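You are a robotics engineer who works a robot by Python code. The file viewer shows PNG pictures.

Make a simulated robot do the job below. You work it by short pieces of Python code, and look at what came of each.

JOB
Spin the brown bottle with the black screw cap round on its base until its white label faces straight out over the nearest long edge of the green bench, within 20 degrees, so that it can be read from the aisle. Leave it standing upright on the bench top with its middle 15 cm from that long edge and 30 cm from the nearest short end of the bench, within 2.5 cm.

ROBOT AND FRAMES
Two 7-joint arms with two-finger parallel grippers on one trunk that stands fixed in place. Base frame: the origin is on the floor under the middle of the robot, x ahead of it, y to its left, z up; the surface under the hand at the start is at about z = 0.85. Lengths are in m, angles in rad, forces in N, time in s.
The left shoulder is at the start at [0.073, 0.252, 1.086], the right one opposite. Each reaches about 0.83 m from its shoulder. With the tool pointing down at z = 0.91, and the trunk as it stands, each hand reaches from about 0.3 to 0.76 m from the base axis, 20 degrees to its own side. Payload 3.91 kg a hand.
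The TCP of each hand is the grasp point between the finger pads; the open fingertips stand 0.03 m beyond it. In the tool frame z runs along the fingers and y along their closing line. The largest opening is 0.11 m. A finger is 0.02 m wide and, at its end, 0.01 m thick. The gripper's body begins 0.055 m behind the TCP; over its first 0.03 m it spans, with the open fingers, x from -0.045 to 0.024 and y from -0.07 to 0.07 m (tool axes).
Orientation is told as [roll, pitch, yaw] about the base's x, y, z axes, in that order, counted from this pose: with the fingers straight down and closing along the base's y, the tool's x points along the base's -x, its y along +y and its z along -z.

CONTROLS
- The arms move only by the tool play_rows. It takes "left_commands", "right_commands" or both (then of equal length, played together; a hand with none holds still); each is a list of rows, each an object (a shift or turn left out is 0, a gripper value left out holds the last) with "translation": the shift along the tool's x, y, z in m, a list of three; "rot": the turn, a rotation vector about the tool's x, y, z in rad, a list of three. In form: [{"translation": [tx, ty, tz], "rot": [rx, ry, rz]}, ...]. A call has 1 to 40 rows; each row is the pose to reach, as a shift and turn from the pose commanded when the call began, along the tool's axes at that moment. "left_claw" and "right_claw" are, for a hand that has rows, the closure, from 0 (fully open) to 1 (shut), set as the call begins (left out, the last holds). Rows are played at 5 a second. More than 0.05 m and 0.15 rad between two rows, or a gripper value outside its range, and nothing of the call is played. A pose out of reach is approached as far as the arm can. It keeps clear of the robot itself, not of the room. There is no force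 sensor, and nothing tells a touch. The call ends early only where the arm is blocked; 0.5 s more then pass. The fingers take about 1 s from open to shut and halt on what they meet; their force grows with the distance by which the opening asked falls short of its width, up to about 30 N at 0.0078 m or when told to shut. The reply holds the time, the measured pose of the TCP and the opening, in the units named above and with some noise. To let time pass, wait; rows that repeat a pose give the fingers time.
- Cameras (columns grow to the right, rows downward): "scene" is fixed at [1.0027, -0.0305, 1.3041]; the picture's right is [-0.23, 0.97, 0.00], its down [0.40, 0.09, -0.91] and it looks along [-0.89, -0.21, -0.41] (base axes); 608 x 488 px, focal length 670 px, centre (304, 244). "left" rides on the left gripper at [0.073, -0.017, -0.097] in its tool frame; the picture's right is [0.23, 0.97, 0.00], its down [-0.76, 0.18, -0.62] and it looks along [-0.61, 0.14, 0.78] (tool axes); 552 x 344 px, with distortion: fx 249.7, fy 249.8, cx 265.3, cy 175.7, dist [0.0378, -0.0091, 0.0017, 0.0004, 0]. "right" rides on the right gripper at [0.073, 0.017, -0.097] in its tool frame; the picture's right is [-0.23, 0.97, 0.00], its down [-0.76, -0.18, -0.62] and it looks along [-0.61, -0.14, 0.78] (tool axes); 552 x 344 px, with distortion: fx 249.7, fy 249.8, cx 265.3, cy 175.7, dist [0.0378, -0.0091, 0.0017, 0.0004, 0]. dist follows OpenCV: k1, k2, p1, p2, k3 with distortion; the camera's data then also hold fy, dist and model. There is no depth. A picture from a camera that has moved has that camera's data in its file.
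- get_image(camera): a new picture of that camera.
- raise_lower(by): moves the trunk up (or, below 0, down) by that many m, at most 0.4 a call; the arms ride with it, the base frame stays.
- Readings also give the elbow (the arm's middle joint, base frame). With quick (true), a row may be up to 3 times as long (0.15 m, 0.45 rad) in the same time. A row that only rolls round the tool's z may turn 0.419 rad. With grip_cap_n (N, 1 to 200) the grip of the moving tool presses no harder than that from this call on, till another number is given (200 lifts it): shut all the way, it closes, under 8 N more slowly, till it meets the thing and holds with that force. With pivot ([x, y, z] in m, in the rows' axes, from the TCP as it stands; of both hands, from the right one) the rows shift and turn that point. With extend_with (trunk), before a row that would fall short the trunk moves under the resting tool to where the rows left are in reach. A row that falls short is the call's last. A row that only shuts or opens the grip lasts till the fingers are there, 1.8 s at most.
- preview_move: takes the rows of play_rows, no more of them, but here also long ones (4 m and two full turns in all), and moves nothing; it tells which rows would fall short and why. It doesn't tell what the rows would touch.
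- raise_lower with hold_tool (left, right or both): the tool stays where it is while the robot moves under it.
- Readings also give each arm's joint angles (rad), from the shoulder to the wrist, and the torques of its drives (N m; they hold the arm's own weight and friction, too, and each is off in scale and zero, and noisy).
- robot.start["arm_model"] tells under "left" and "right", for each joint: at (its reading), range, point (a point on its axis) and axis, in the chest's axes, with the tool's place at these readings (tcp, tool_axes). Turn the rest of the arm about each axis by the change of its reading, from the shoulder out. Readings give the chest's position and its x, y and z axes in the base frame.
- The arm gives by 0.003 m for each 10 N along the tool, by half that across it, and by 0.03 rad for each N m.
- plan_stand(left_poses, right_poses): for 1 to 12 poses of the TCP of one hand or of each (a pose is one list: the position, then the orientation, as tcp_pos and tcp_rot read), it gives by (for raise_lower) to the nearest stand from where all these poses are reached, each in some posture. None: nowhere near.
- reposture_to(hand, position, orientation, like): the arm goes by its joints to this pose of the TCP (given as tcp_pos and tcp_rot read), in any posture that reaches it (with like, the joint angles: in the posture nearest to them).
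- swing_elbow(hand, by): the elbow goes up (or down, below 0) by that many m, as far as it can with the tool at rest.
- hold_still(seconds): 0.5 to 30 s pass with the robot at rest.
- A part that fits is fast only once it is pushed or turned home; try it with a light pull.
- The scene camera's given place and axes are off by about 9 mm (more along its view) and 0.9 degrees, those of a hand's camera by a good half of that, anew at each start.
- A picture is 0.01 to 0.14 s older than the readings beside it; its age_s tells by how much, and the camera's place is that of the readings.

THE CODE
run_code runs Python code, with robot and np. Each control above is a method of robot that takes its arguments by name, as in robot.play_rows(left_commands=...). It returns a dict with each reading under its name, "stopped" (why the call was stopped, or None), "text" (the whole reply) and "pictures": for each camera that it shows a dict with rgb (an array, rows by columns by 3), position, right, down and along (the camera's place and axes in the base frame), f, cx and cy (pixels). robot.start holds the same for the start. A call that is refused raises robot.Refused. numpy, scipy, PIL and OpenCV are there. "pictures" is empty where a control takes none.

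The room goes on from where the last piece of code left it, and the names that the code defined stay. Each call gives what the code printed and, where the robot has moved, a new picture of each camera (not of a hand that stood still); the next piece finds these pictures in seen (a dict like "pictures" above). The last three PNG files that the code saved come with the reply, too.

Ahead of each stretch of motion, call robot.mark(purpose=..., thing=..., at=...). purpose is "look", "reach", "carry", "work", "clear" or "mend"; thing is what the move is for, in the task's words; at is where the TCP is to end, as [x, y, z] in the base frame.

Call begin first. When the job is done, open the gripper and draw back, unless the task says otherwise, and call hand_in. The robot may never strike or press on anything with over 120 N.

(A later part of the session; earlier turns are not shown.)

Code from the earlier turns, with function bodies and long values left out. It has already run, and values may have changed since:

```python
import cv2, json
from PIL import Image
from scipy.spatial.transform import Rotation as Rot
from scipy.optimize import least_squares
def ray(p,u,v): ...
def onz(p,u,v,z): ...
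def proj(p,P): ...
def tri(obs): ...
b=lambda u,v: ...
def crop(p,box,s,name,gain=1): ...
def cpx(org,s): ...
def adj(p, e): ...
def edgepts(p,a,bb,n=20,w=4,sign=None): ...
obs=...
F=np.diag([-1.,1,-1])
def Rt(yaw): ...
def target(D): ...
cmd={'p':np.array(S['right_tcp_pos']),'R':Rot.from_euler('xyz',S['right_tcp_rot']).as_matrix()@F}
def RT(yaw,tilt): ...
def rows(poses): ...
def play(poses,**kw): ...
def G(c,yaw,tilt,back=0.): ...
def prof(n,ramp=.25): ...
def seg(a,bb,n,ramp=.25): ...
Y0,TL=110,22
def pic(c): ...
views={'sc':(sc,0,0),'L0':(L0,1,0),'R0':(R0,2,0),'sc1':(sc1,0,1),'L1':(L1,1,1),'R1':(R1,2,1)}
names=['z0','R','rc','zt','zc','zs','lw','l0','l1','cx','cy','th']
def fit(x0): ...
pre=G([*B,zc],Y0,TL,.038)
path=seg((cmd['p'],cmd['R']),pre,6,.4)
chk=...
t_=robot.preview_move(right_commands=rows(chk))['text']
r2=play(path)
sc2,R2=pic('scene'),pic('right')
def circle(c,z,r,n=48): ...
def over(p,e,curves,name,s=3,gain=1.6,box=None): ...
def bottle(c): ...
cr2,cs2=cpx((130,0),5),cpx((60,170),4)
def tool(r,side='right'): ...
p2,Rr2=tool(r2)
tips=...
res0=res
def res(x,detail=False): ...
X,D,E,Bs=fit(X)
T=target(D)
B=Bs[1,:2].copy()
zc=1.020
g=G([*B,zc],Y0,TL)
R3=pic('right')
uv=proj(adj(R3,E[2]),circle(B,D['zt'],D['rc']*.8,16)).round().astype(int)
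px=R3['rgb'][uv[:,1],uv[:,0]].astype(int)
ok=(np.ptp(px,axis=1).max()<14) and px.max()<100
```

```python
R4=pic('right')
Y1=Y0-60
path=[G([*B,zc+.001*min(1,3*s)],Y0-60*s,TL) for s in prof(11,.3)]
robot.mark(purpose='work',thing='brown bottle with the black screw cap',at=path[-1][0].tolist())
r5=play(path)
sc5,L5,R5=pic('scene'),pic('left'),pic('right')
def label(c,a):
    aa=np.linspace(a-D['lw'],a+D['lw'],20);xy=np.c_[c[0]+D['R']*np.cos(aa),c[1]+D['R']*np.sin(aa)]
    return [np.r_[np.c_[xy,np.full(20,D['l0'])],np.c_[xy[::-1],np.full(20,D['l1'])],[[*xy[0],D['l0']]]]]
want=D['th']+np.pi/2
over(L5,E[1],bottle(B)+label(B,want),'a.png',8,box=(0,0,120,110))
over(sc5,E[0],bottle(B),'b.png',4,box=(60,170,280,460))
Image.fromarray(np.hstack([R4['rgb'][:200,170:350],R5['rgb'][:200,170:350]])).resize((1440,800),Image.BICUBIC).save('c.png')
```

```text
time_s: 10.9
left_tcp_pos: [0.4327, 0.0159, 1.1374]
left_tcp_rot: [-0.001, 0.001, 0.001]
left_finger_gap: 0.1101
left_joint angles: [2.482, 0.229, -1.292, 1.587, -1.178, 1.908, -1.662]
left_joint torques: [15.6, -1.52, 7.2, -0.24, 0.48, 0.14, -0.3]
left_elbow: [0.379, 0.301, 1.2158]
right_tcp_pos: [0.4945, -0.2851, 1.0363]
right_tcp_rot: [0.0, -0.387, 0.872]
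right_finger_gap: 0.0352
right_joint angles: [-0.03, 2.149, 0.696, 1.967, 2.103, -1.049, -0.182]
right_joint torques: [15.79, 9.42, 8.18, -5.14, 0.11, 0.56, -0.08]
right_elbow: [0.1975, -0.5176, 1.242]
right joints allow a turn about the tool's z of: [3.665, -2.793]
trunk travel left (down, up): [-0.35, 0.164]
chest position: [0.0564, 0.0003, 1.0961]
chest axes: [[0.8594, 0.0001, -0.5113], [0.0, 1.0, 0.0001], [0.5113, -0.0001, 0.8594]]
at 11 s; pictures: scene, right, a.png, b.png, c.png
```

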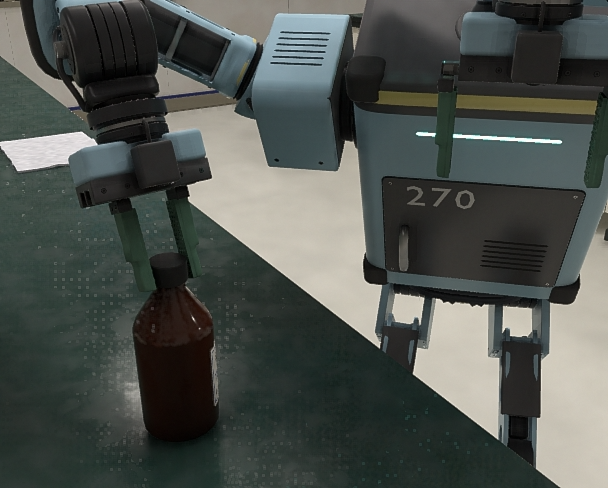

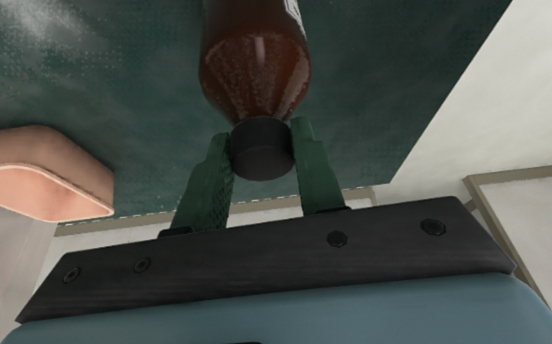

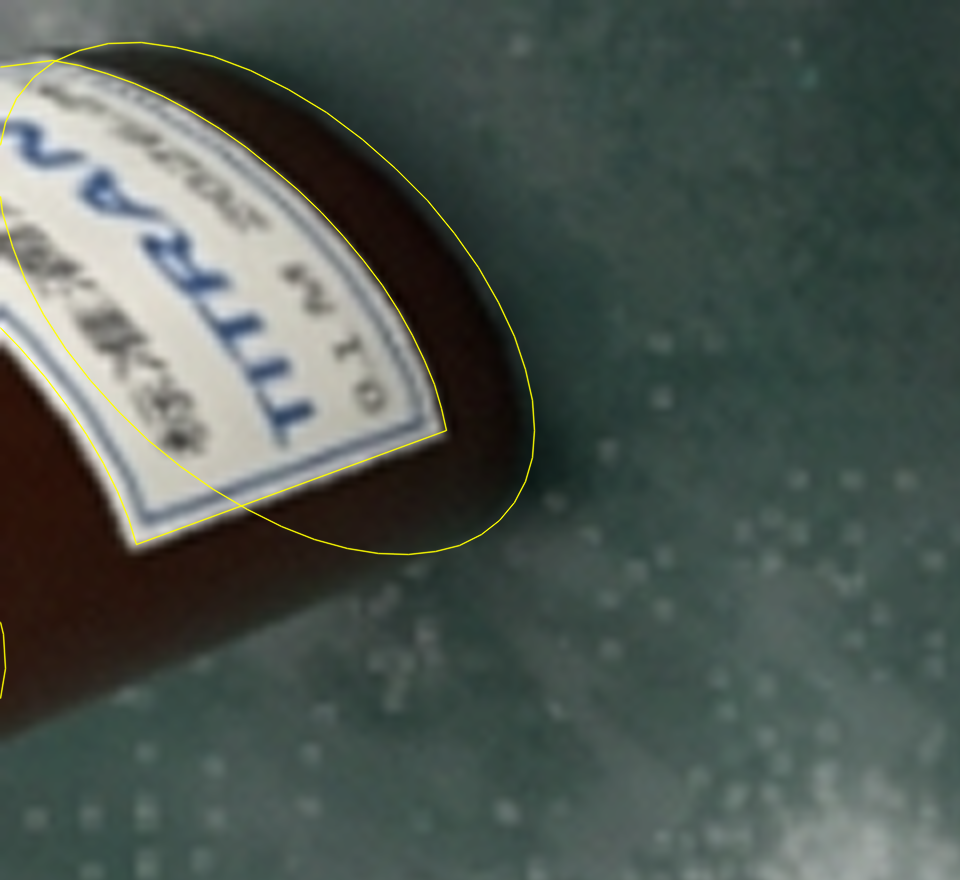

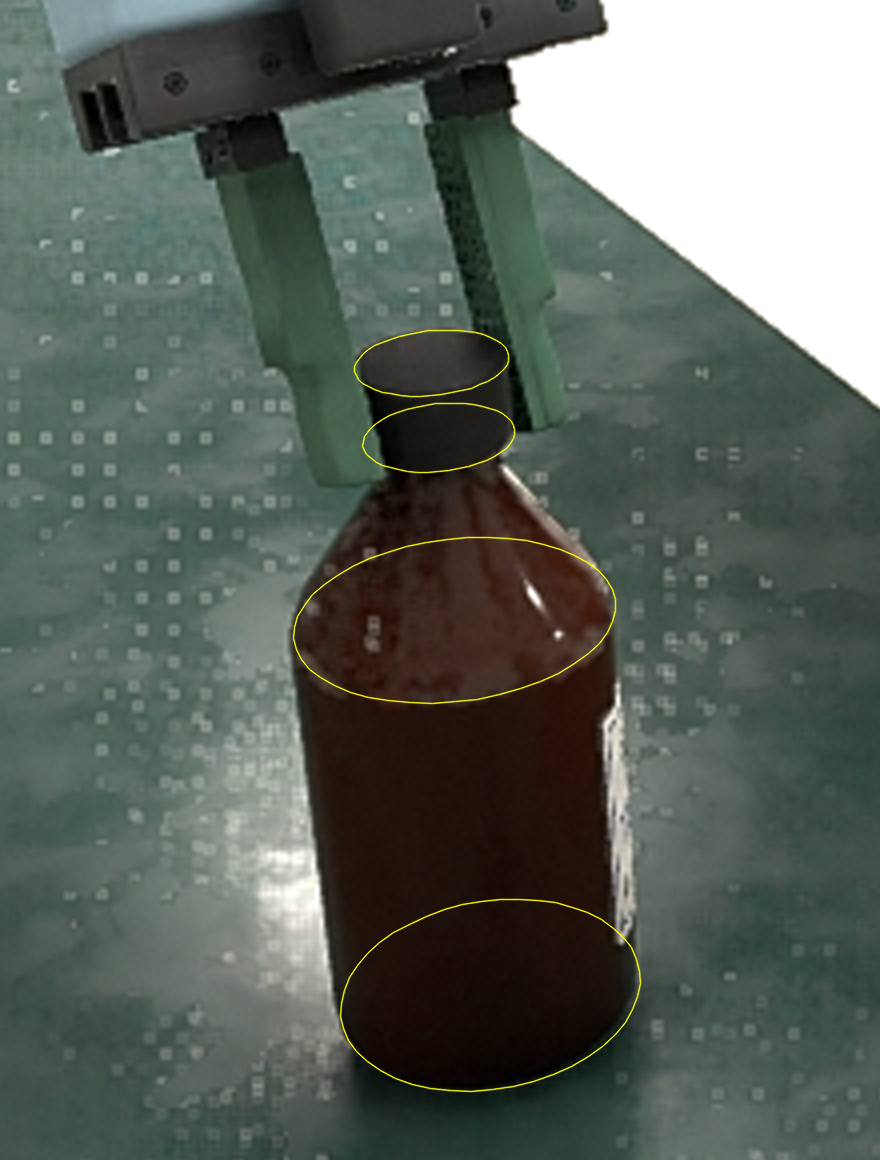

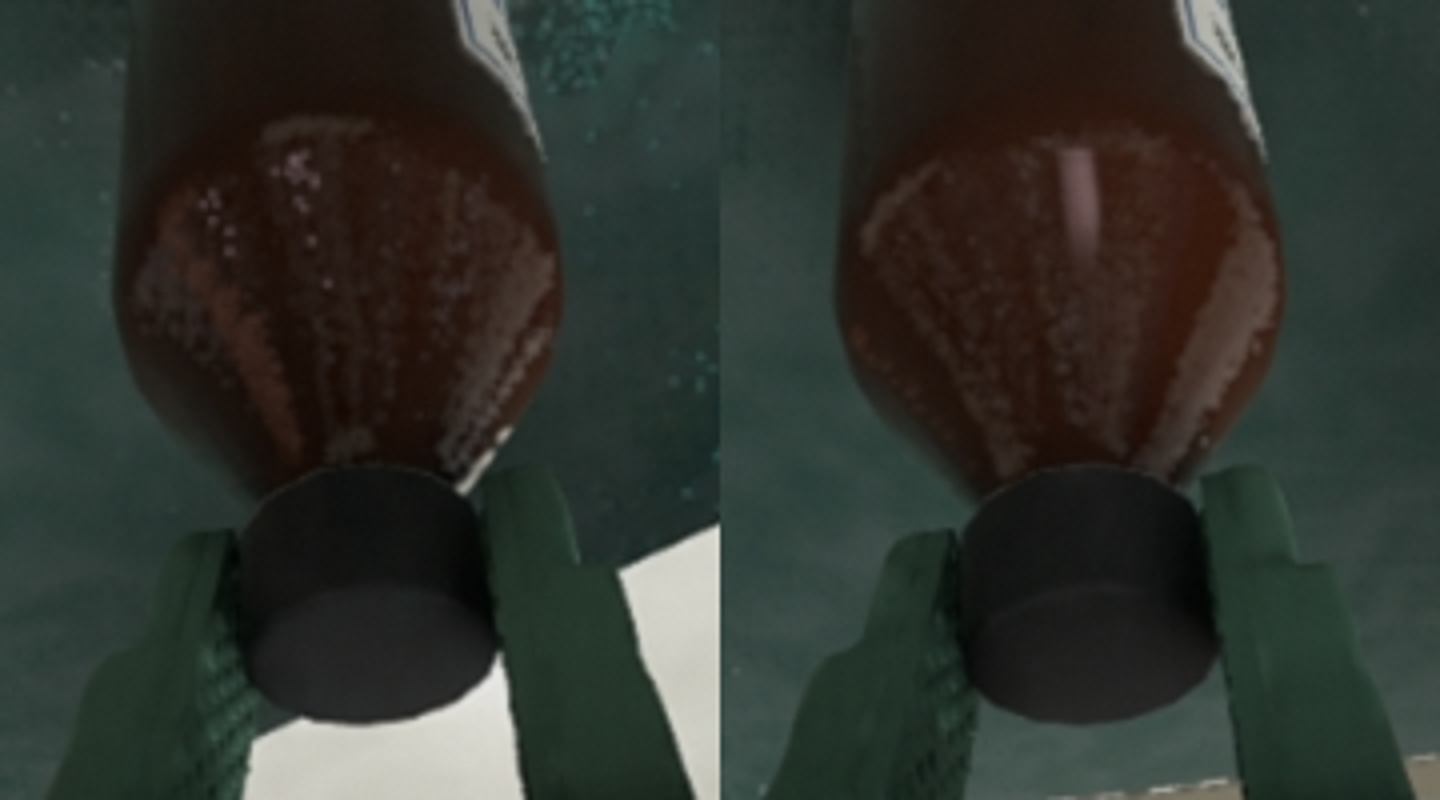

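```python
s=np.r_[0,prof(10,.35),1,1]
h=[.005,.010,.012,.013,.013,.013,.013,.012,.010,.007,.004,.0012,-.0004]
path=[G([*(B+k*(T-B)),zc+hh],Y1,TL) for k,hh in zip(s,h)]
t_=robot.preview_move(right_commands=rows(path))['text'];print(t_);assert 'every row' in t_
robot.mark(purpose='carry',thing='brown bottle with the black screw cap',at=path[-1][0].tolist())
r6=play(path)
sc6,L6,R6=pic('scene'),pic('left'),pic('right')
t=np.array([np.cos(D['th']),np.sin(D['th'])]);n=np.array([-t[1],t[0]]);K=np.array([D['cx'],D['cy']])
def bench(): return [np.array([[*(K-a*t),D['z0']] for a in np.linspace(0,.6,30)]),np.array([[*(K-a*n),D['z0']] for a in np.linspace(0,.4,30)])]
over(L6,E[1],bottle(T)+label(T,want)+bench(),'a.png',4,box=(0,0,360,240))
over(sc6,E[0],bottle(T),'b.png',4,box=(240,200,460,488))
over(R6,E[2],bottle(T)+bench(),'c.png',3)
```

```text
every row is in reach
time_s: 14.3
left_tcp_pos: [0.433, 0.0159, 1.1372]
left_tcp_rot: [-0.001, 0.001, 0.001]
left_finger_gap: 0.1101
left_joint angles: [2.48, 0.23, -1.292, 1.588, -1.178, 1.908, -1.662]
left_joint torques: [15.66, -1.54, 7.28, -0.28, 0.48, 0.14, -0.29]
left_elbow: [0.379, 0.301, 1.2158]
right_tcp_pos: [0.5172, -0.1258, 1.036]
right_tcp_rot: [0.001, -0.385, 0.871]
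right_finger_gap: 0.0352
right_joint angles: [-0.337, 2.489, 1.068, 1.899, 1.995, -1.004, 0.215]
right_joint torques: [20.14, 2.12, 8.03, -4.92, -0.21, 0.88, 0.0]
right_elbow: [0.297, -0.4333, 1.255]
right joints allow a turn about the tool's z of: [2.793, -3.316]
trunk travel left (down, up): [-0.35, 0.164]
chest position: [0.0566, 0.0003, 1.0965]
chest axes: [[0.8595, 0.0, -0.5111], [0.0, 1.0, 0.0001], [0.5111, -0.0001, 0.8595]]
code10:18: RuntimeWarning: invalid value encountered in cast
  cv2.polylines(im,[np.round(uv).astype(np.int32)],False,(255,255,0),1,cv2.LINE_AA)
at 14 s; pictures: scene, right, a.png, b.png, c.png
```

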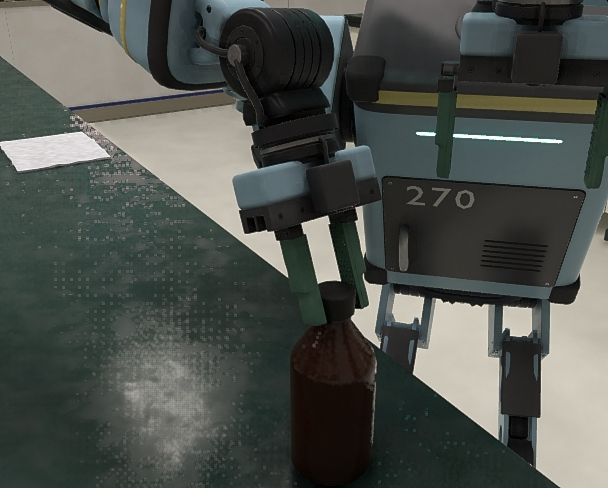

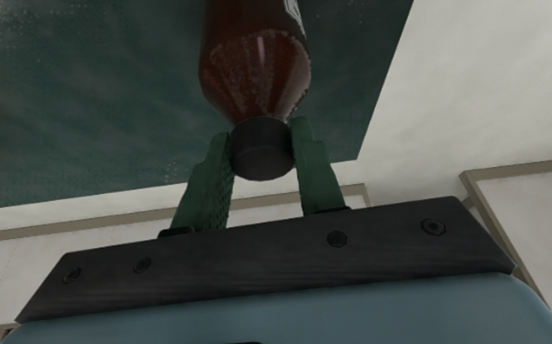

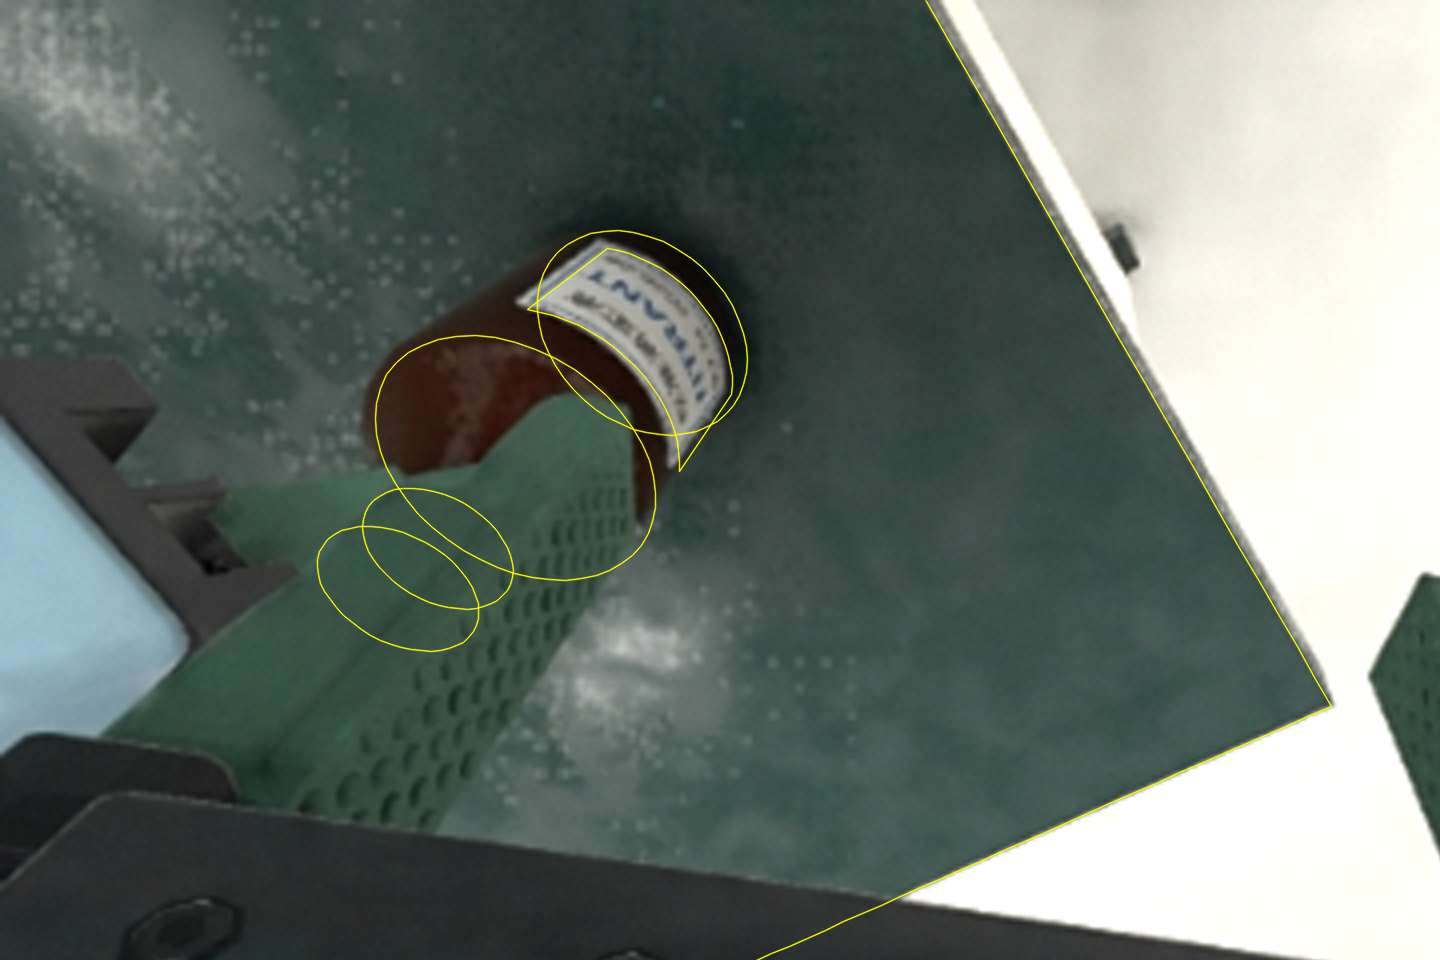

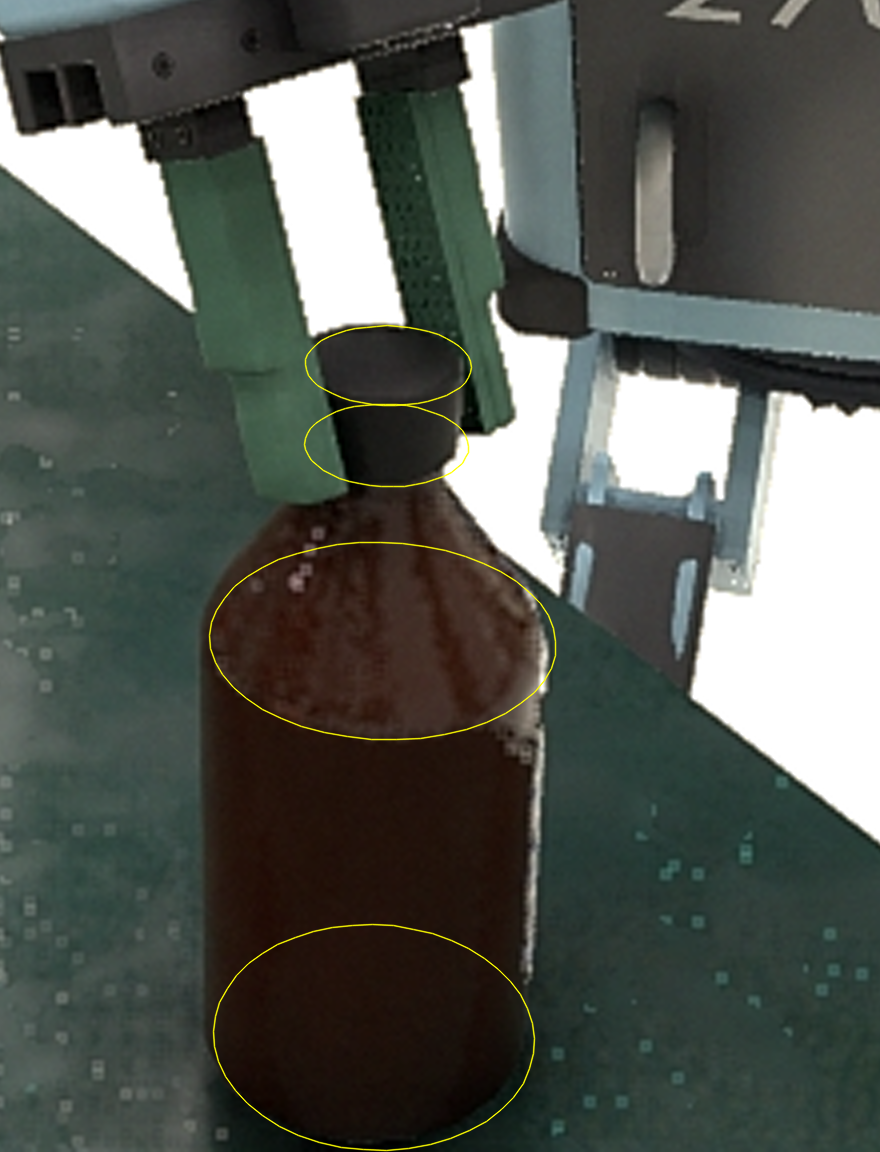

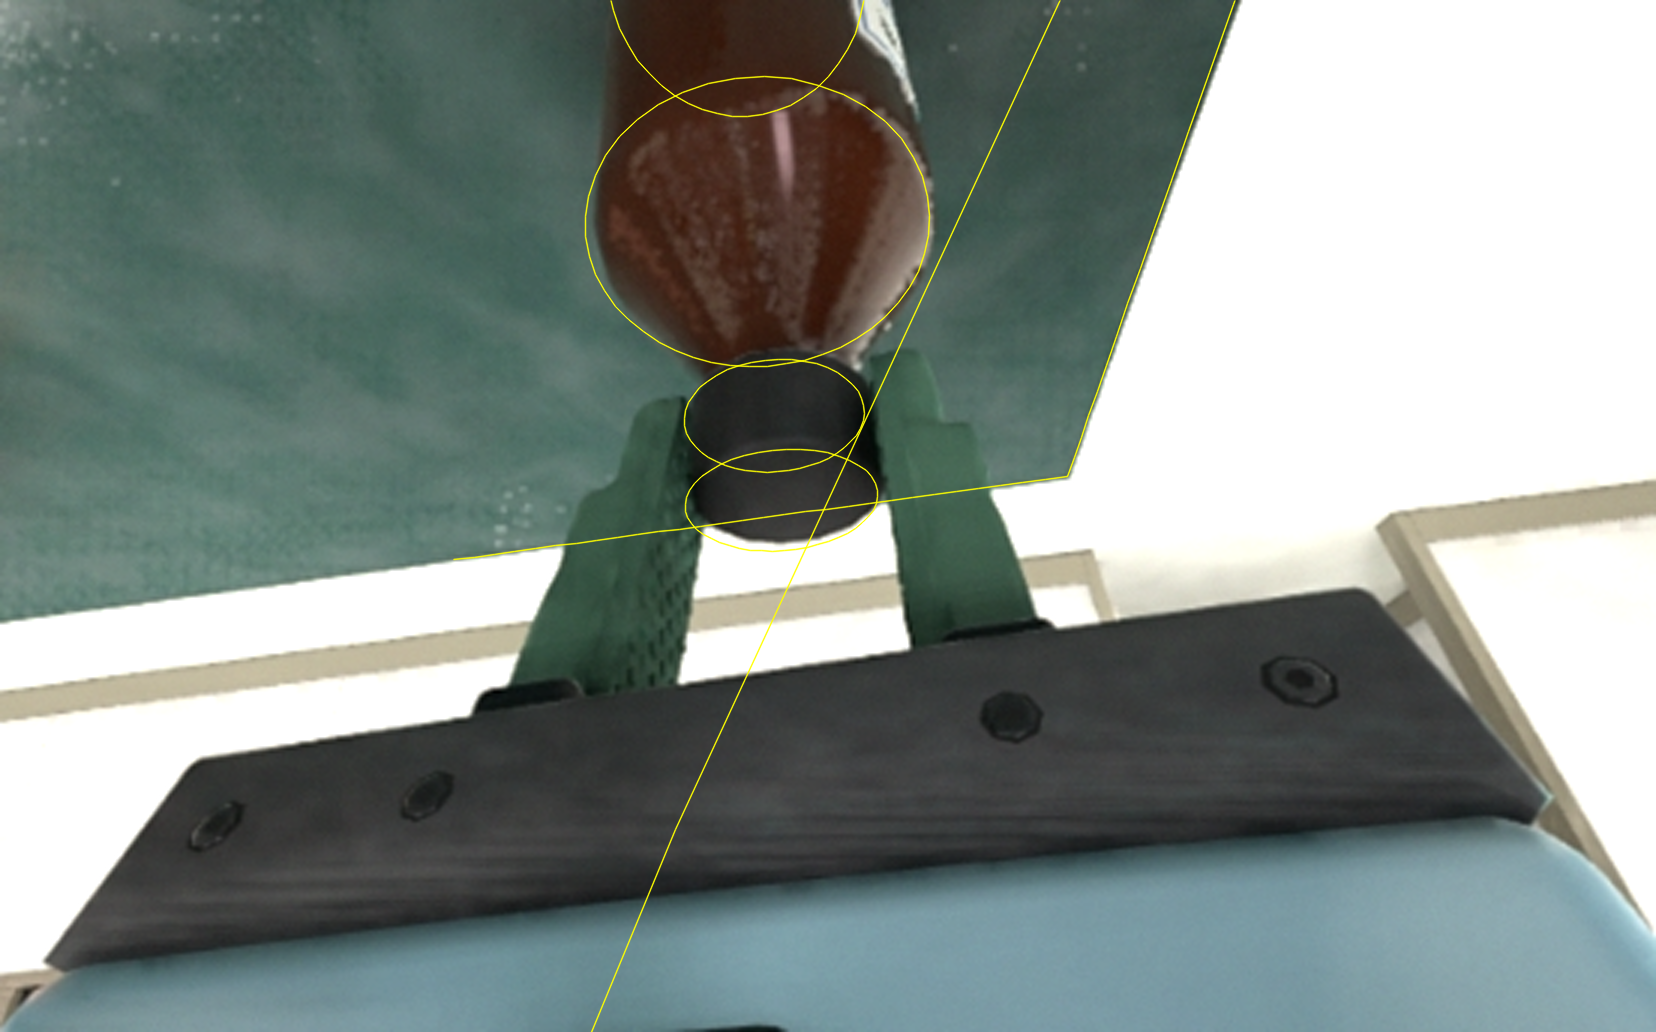

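```python
p0,Rr=cmd['p'].copy(),cmd['R'].copy()
c1=p0-.09*Rr[:,2];end=np.array([.455,-.245,1.125])
path=[((1-k)**2*p0+2*k*(1-k)*c1+k*k*end,Rr) for k in prof(9,.35)]
t_=robot.preview_move(right_commands=rows(path))['text'];print(t_);assert 'every row' in t_
robot.mark(purpose='clear',thing='brown bottle with the black screw cap',at=end.tolist())
r7=play([(p0,Rr)],right_claw=0.35)
assert r7['right_finger_gap']>.055
r8=play(path)
sc8,L8,R8=pic('scene'),pic('left'),pic('right')
def bench(): return [np.array([[*(K-a*t),D['z0']] for a in np.linspace(0,.35,30)]),np.array([[*(K-a*n),D['z0']] for a in np.linspace(0,.4,30)])]
over(L8,E[1],bottle(T)+label(T,want)+bench(),'a.png',4,box=(0,0,360,240))
over(sc8,E[0],bottle(T),'b.png',4,box=(240,200,460,488))
over(R8,E[2],bottle(T)+bench(),'c.png',3)
```

```text
every row is in reach
time_s: 15.1
left_tcp_pos: [0.4325, 0.016, 1.1373]
left_tcp_rot: [-0.001, 0.001, 0.001]
left_finger_gap: 0.1101
left_joint angles: [2.48, 0.23, -1.292, 1.588, -1.178, 1.908, -1.662]
left_joint torques: [15.49, -1.51, 7.3, -0.31, 0.5, 0.16, -0.29]
left_elbow: [0.379, 0.301, 1.2158]
right_tcp_pos: [0.5148, -0.1272, 1.0349]
right_tcp_rot: [-0.001, -0.387, 0.871]
right_finger_gap: 0.071
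right_joint angles: [-0.339, 2.489, 1.066, 1.899, 1.991, -0.998, 0.216]
right_joint torques: [16.18, 2.8, 5.71, -3.73, -0.13, 0.32, -0.04]
right_elbow: [0.297, -0.4333, 1.255]
right joints allow a turn about the tool's z of: [2.793, -3.316]
trunk travel left (down, up): [-0.35, 0.164]
chest position: [0.0561, 0.0004, 1.0966]
chest axes: [[0.8598, 0.0, -0.5106], [0.0, 1.0, 0.0], [0.5106, 0.0, 0.8598]]
time_s: 17.3
left_tcp_pos: [0.4326, 0.0161, 1.1374]
left_tcp_rot: [-0.001, 0.001, 0.001]
left_finger_gap: 0.1101
left_joint angles: [2.48, 0.23, -1.292, 1.588, -1.178, 1.908, -1.662]
left_joint torques: [15.71, -1.98, 7.13, -0.2, 0.49, 0.15, -0.3]
left_elbow: [0.379, 0.301, 1.2158]
right_tcp_pos: [0.454, -0.2444, 1.1241]
right_tcp_rot: [0.001, -0.387, 0.871]
right_finger_gap: 0.071
right_joint angles: [-0.08, 2.133, 1.089, 1.983, 2.136, -1.326, 0.023]
right_joint torques: [12.76, 8.34, 5.36, -4.44, -0.06, 0.27, -0.05]
right_elbow: [0.1997, -0.5179, 1.2424]
right joints allow a turn about the tool's z of: [3.316, -3.142]
trunk travel left (down, up): [-0.35, 0.164]
chest position: [0.0561, 0.0005, 1.0966]
chest axes: [[0.8598, 0.0, -0.5107], [0.0, 1.0, -0.0001], [0.5107, 0.0, 0.8598]]
at 17 s; pictures: scene, right, a.png, b.png, c.png
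```

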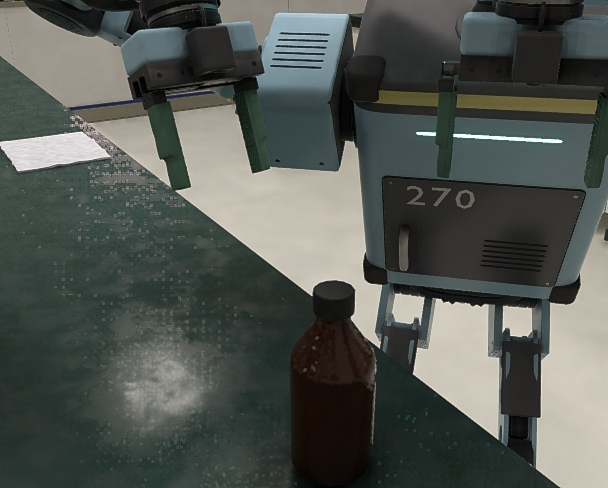

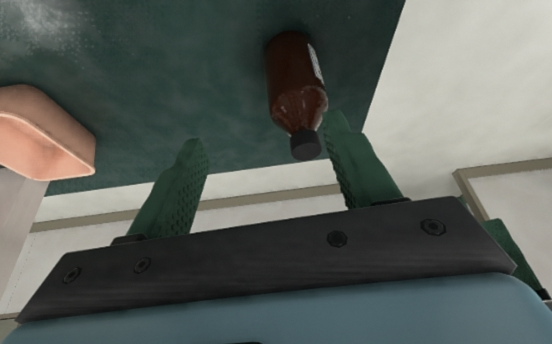

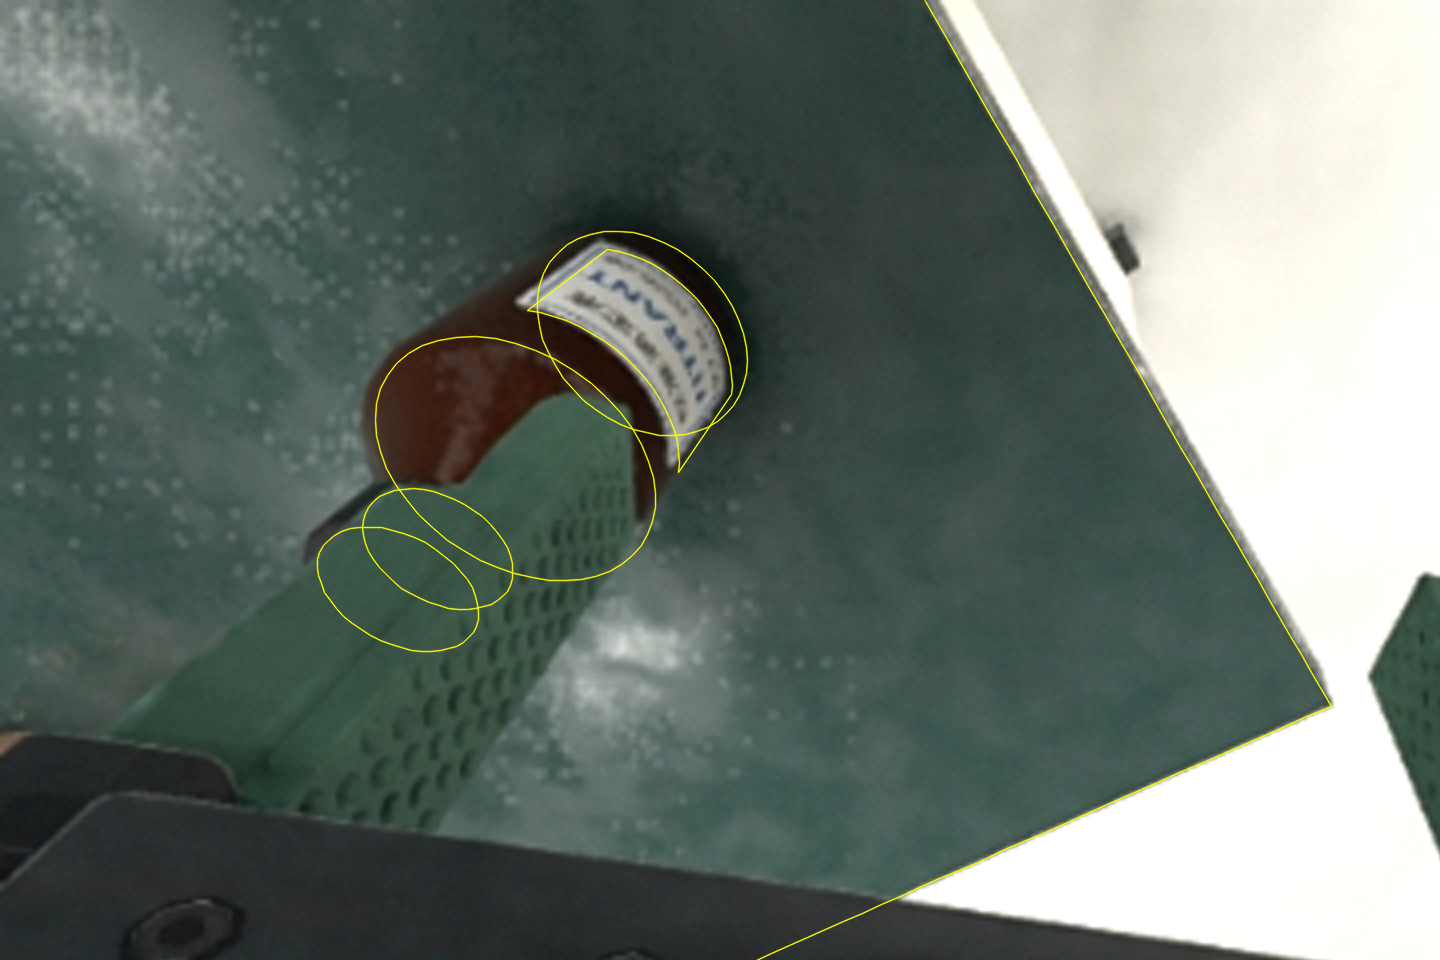

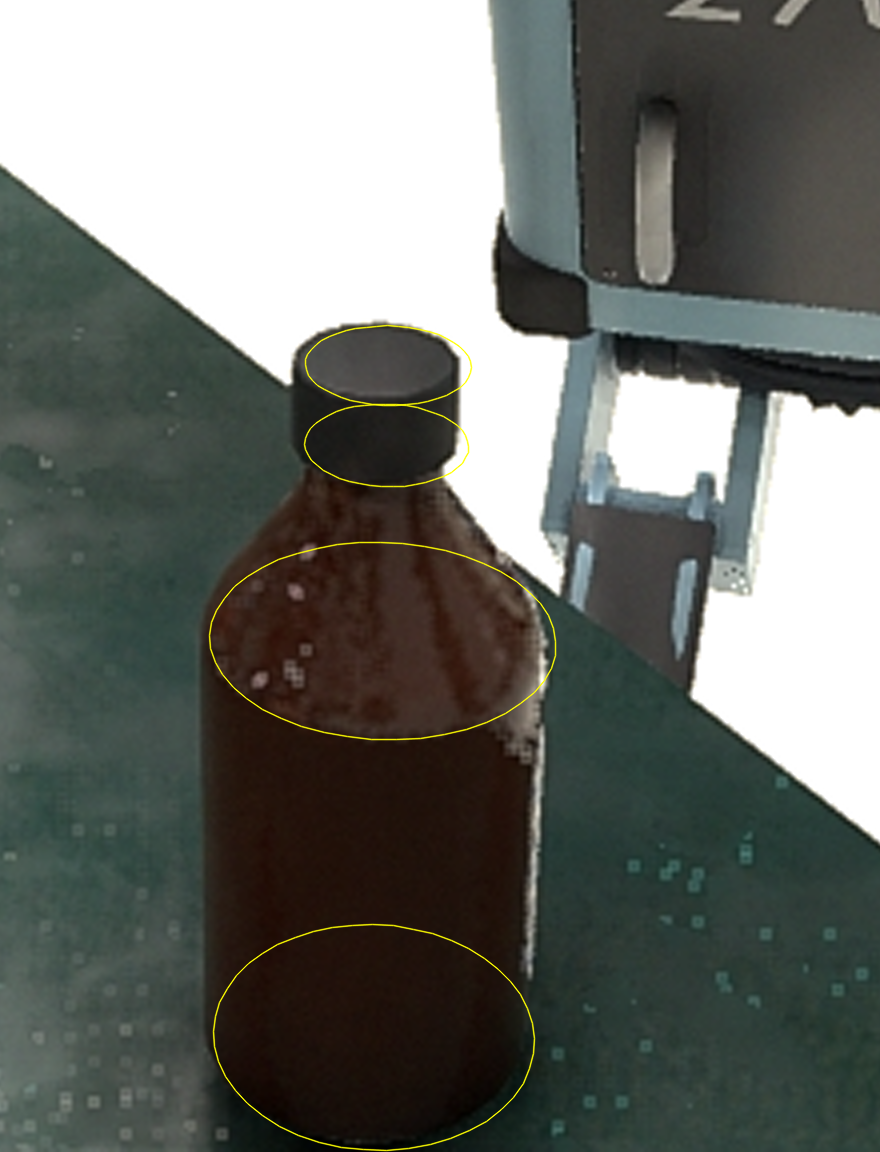

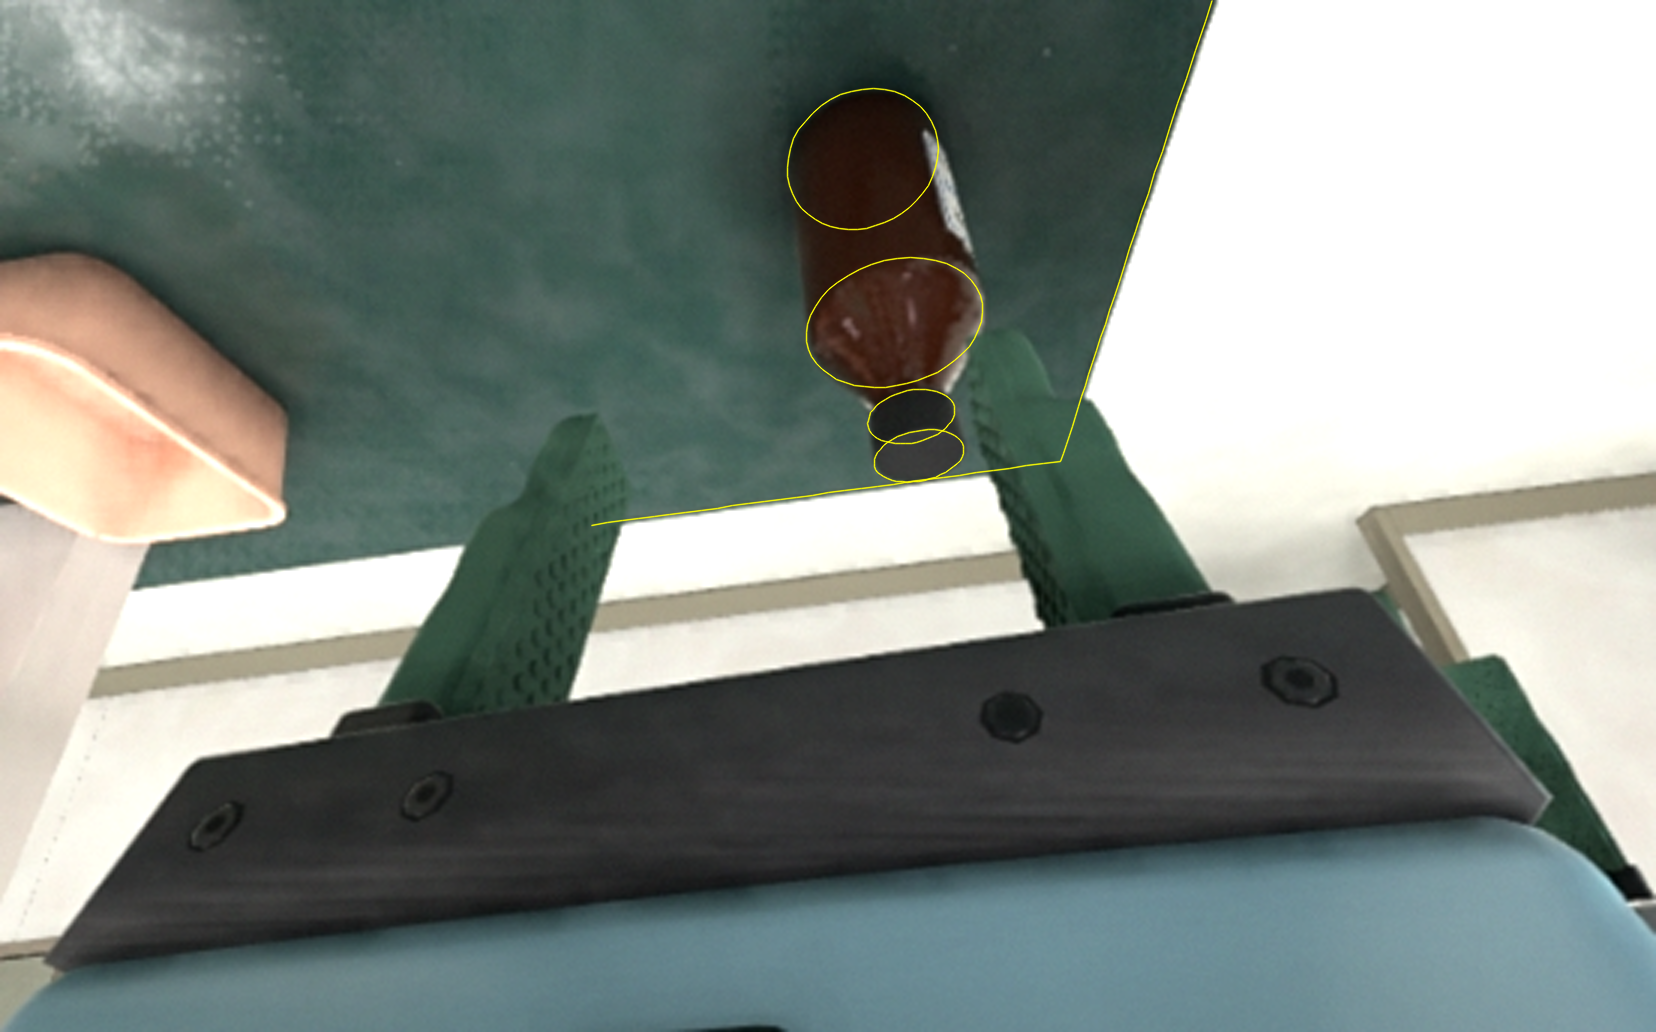

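```python
cl=cpx((0,0),4);cs=cpx((240,200),4)
Lq,Sq=adj(L8,E[1]),adj(sc8,E[0])
cor=[(cl(516,303),-1,1),(cl(599,240),-1,0),(cl(670,470),1,1)]
def rr(x):
    r=[]
    for q,sg,top in cor:
        a=x[2]-sg*D['lw'];r+=list(proj(Lq,[x[0]+D['R']*np.cos(a),x[1]+D['R']*np.sin(a),D['l1'] if top else D['l0']])[0]-q)
    r+=list(proj(Sq,[x[0],x[1],D['zt']])[0]-cs(376,361))
    return r
ff=least_squares(rr,[*T,want]);c=ff.x[:2]
print('from long edge',-(c-K)@n,'from short end',-(c-K)@t,'label off deg',np.degrees(ff.x[2]-want),np.round(ff.fun,1))
sc9=pic('scene');print('change',np.abs(sc9['rgb'].astype(float)-sc8['rgb'])[280:488,285:380].mean())
```

```text
from long edge 0.1510876592148135 from short end 0.30284571941717975 label off deg -0.5593741097840291 [ 0.3  0.   0.1  0.7 -0.3 -0.6 -0.1 -0.3]
change 0.8085526315789474
at 17 s; pictures: none, as the robot has not moved
```

Request:
hand_in()

```text
Handed in.
```

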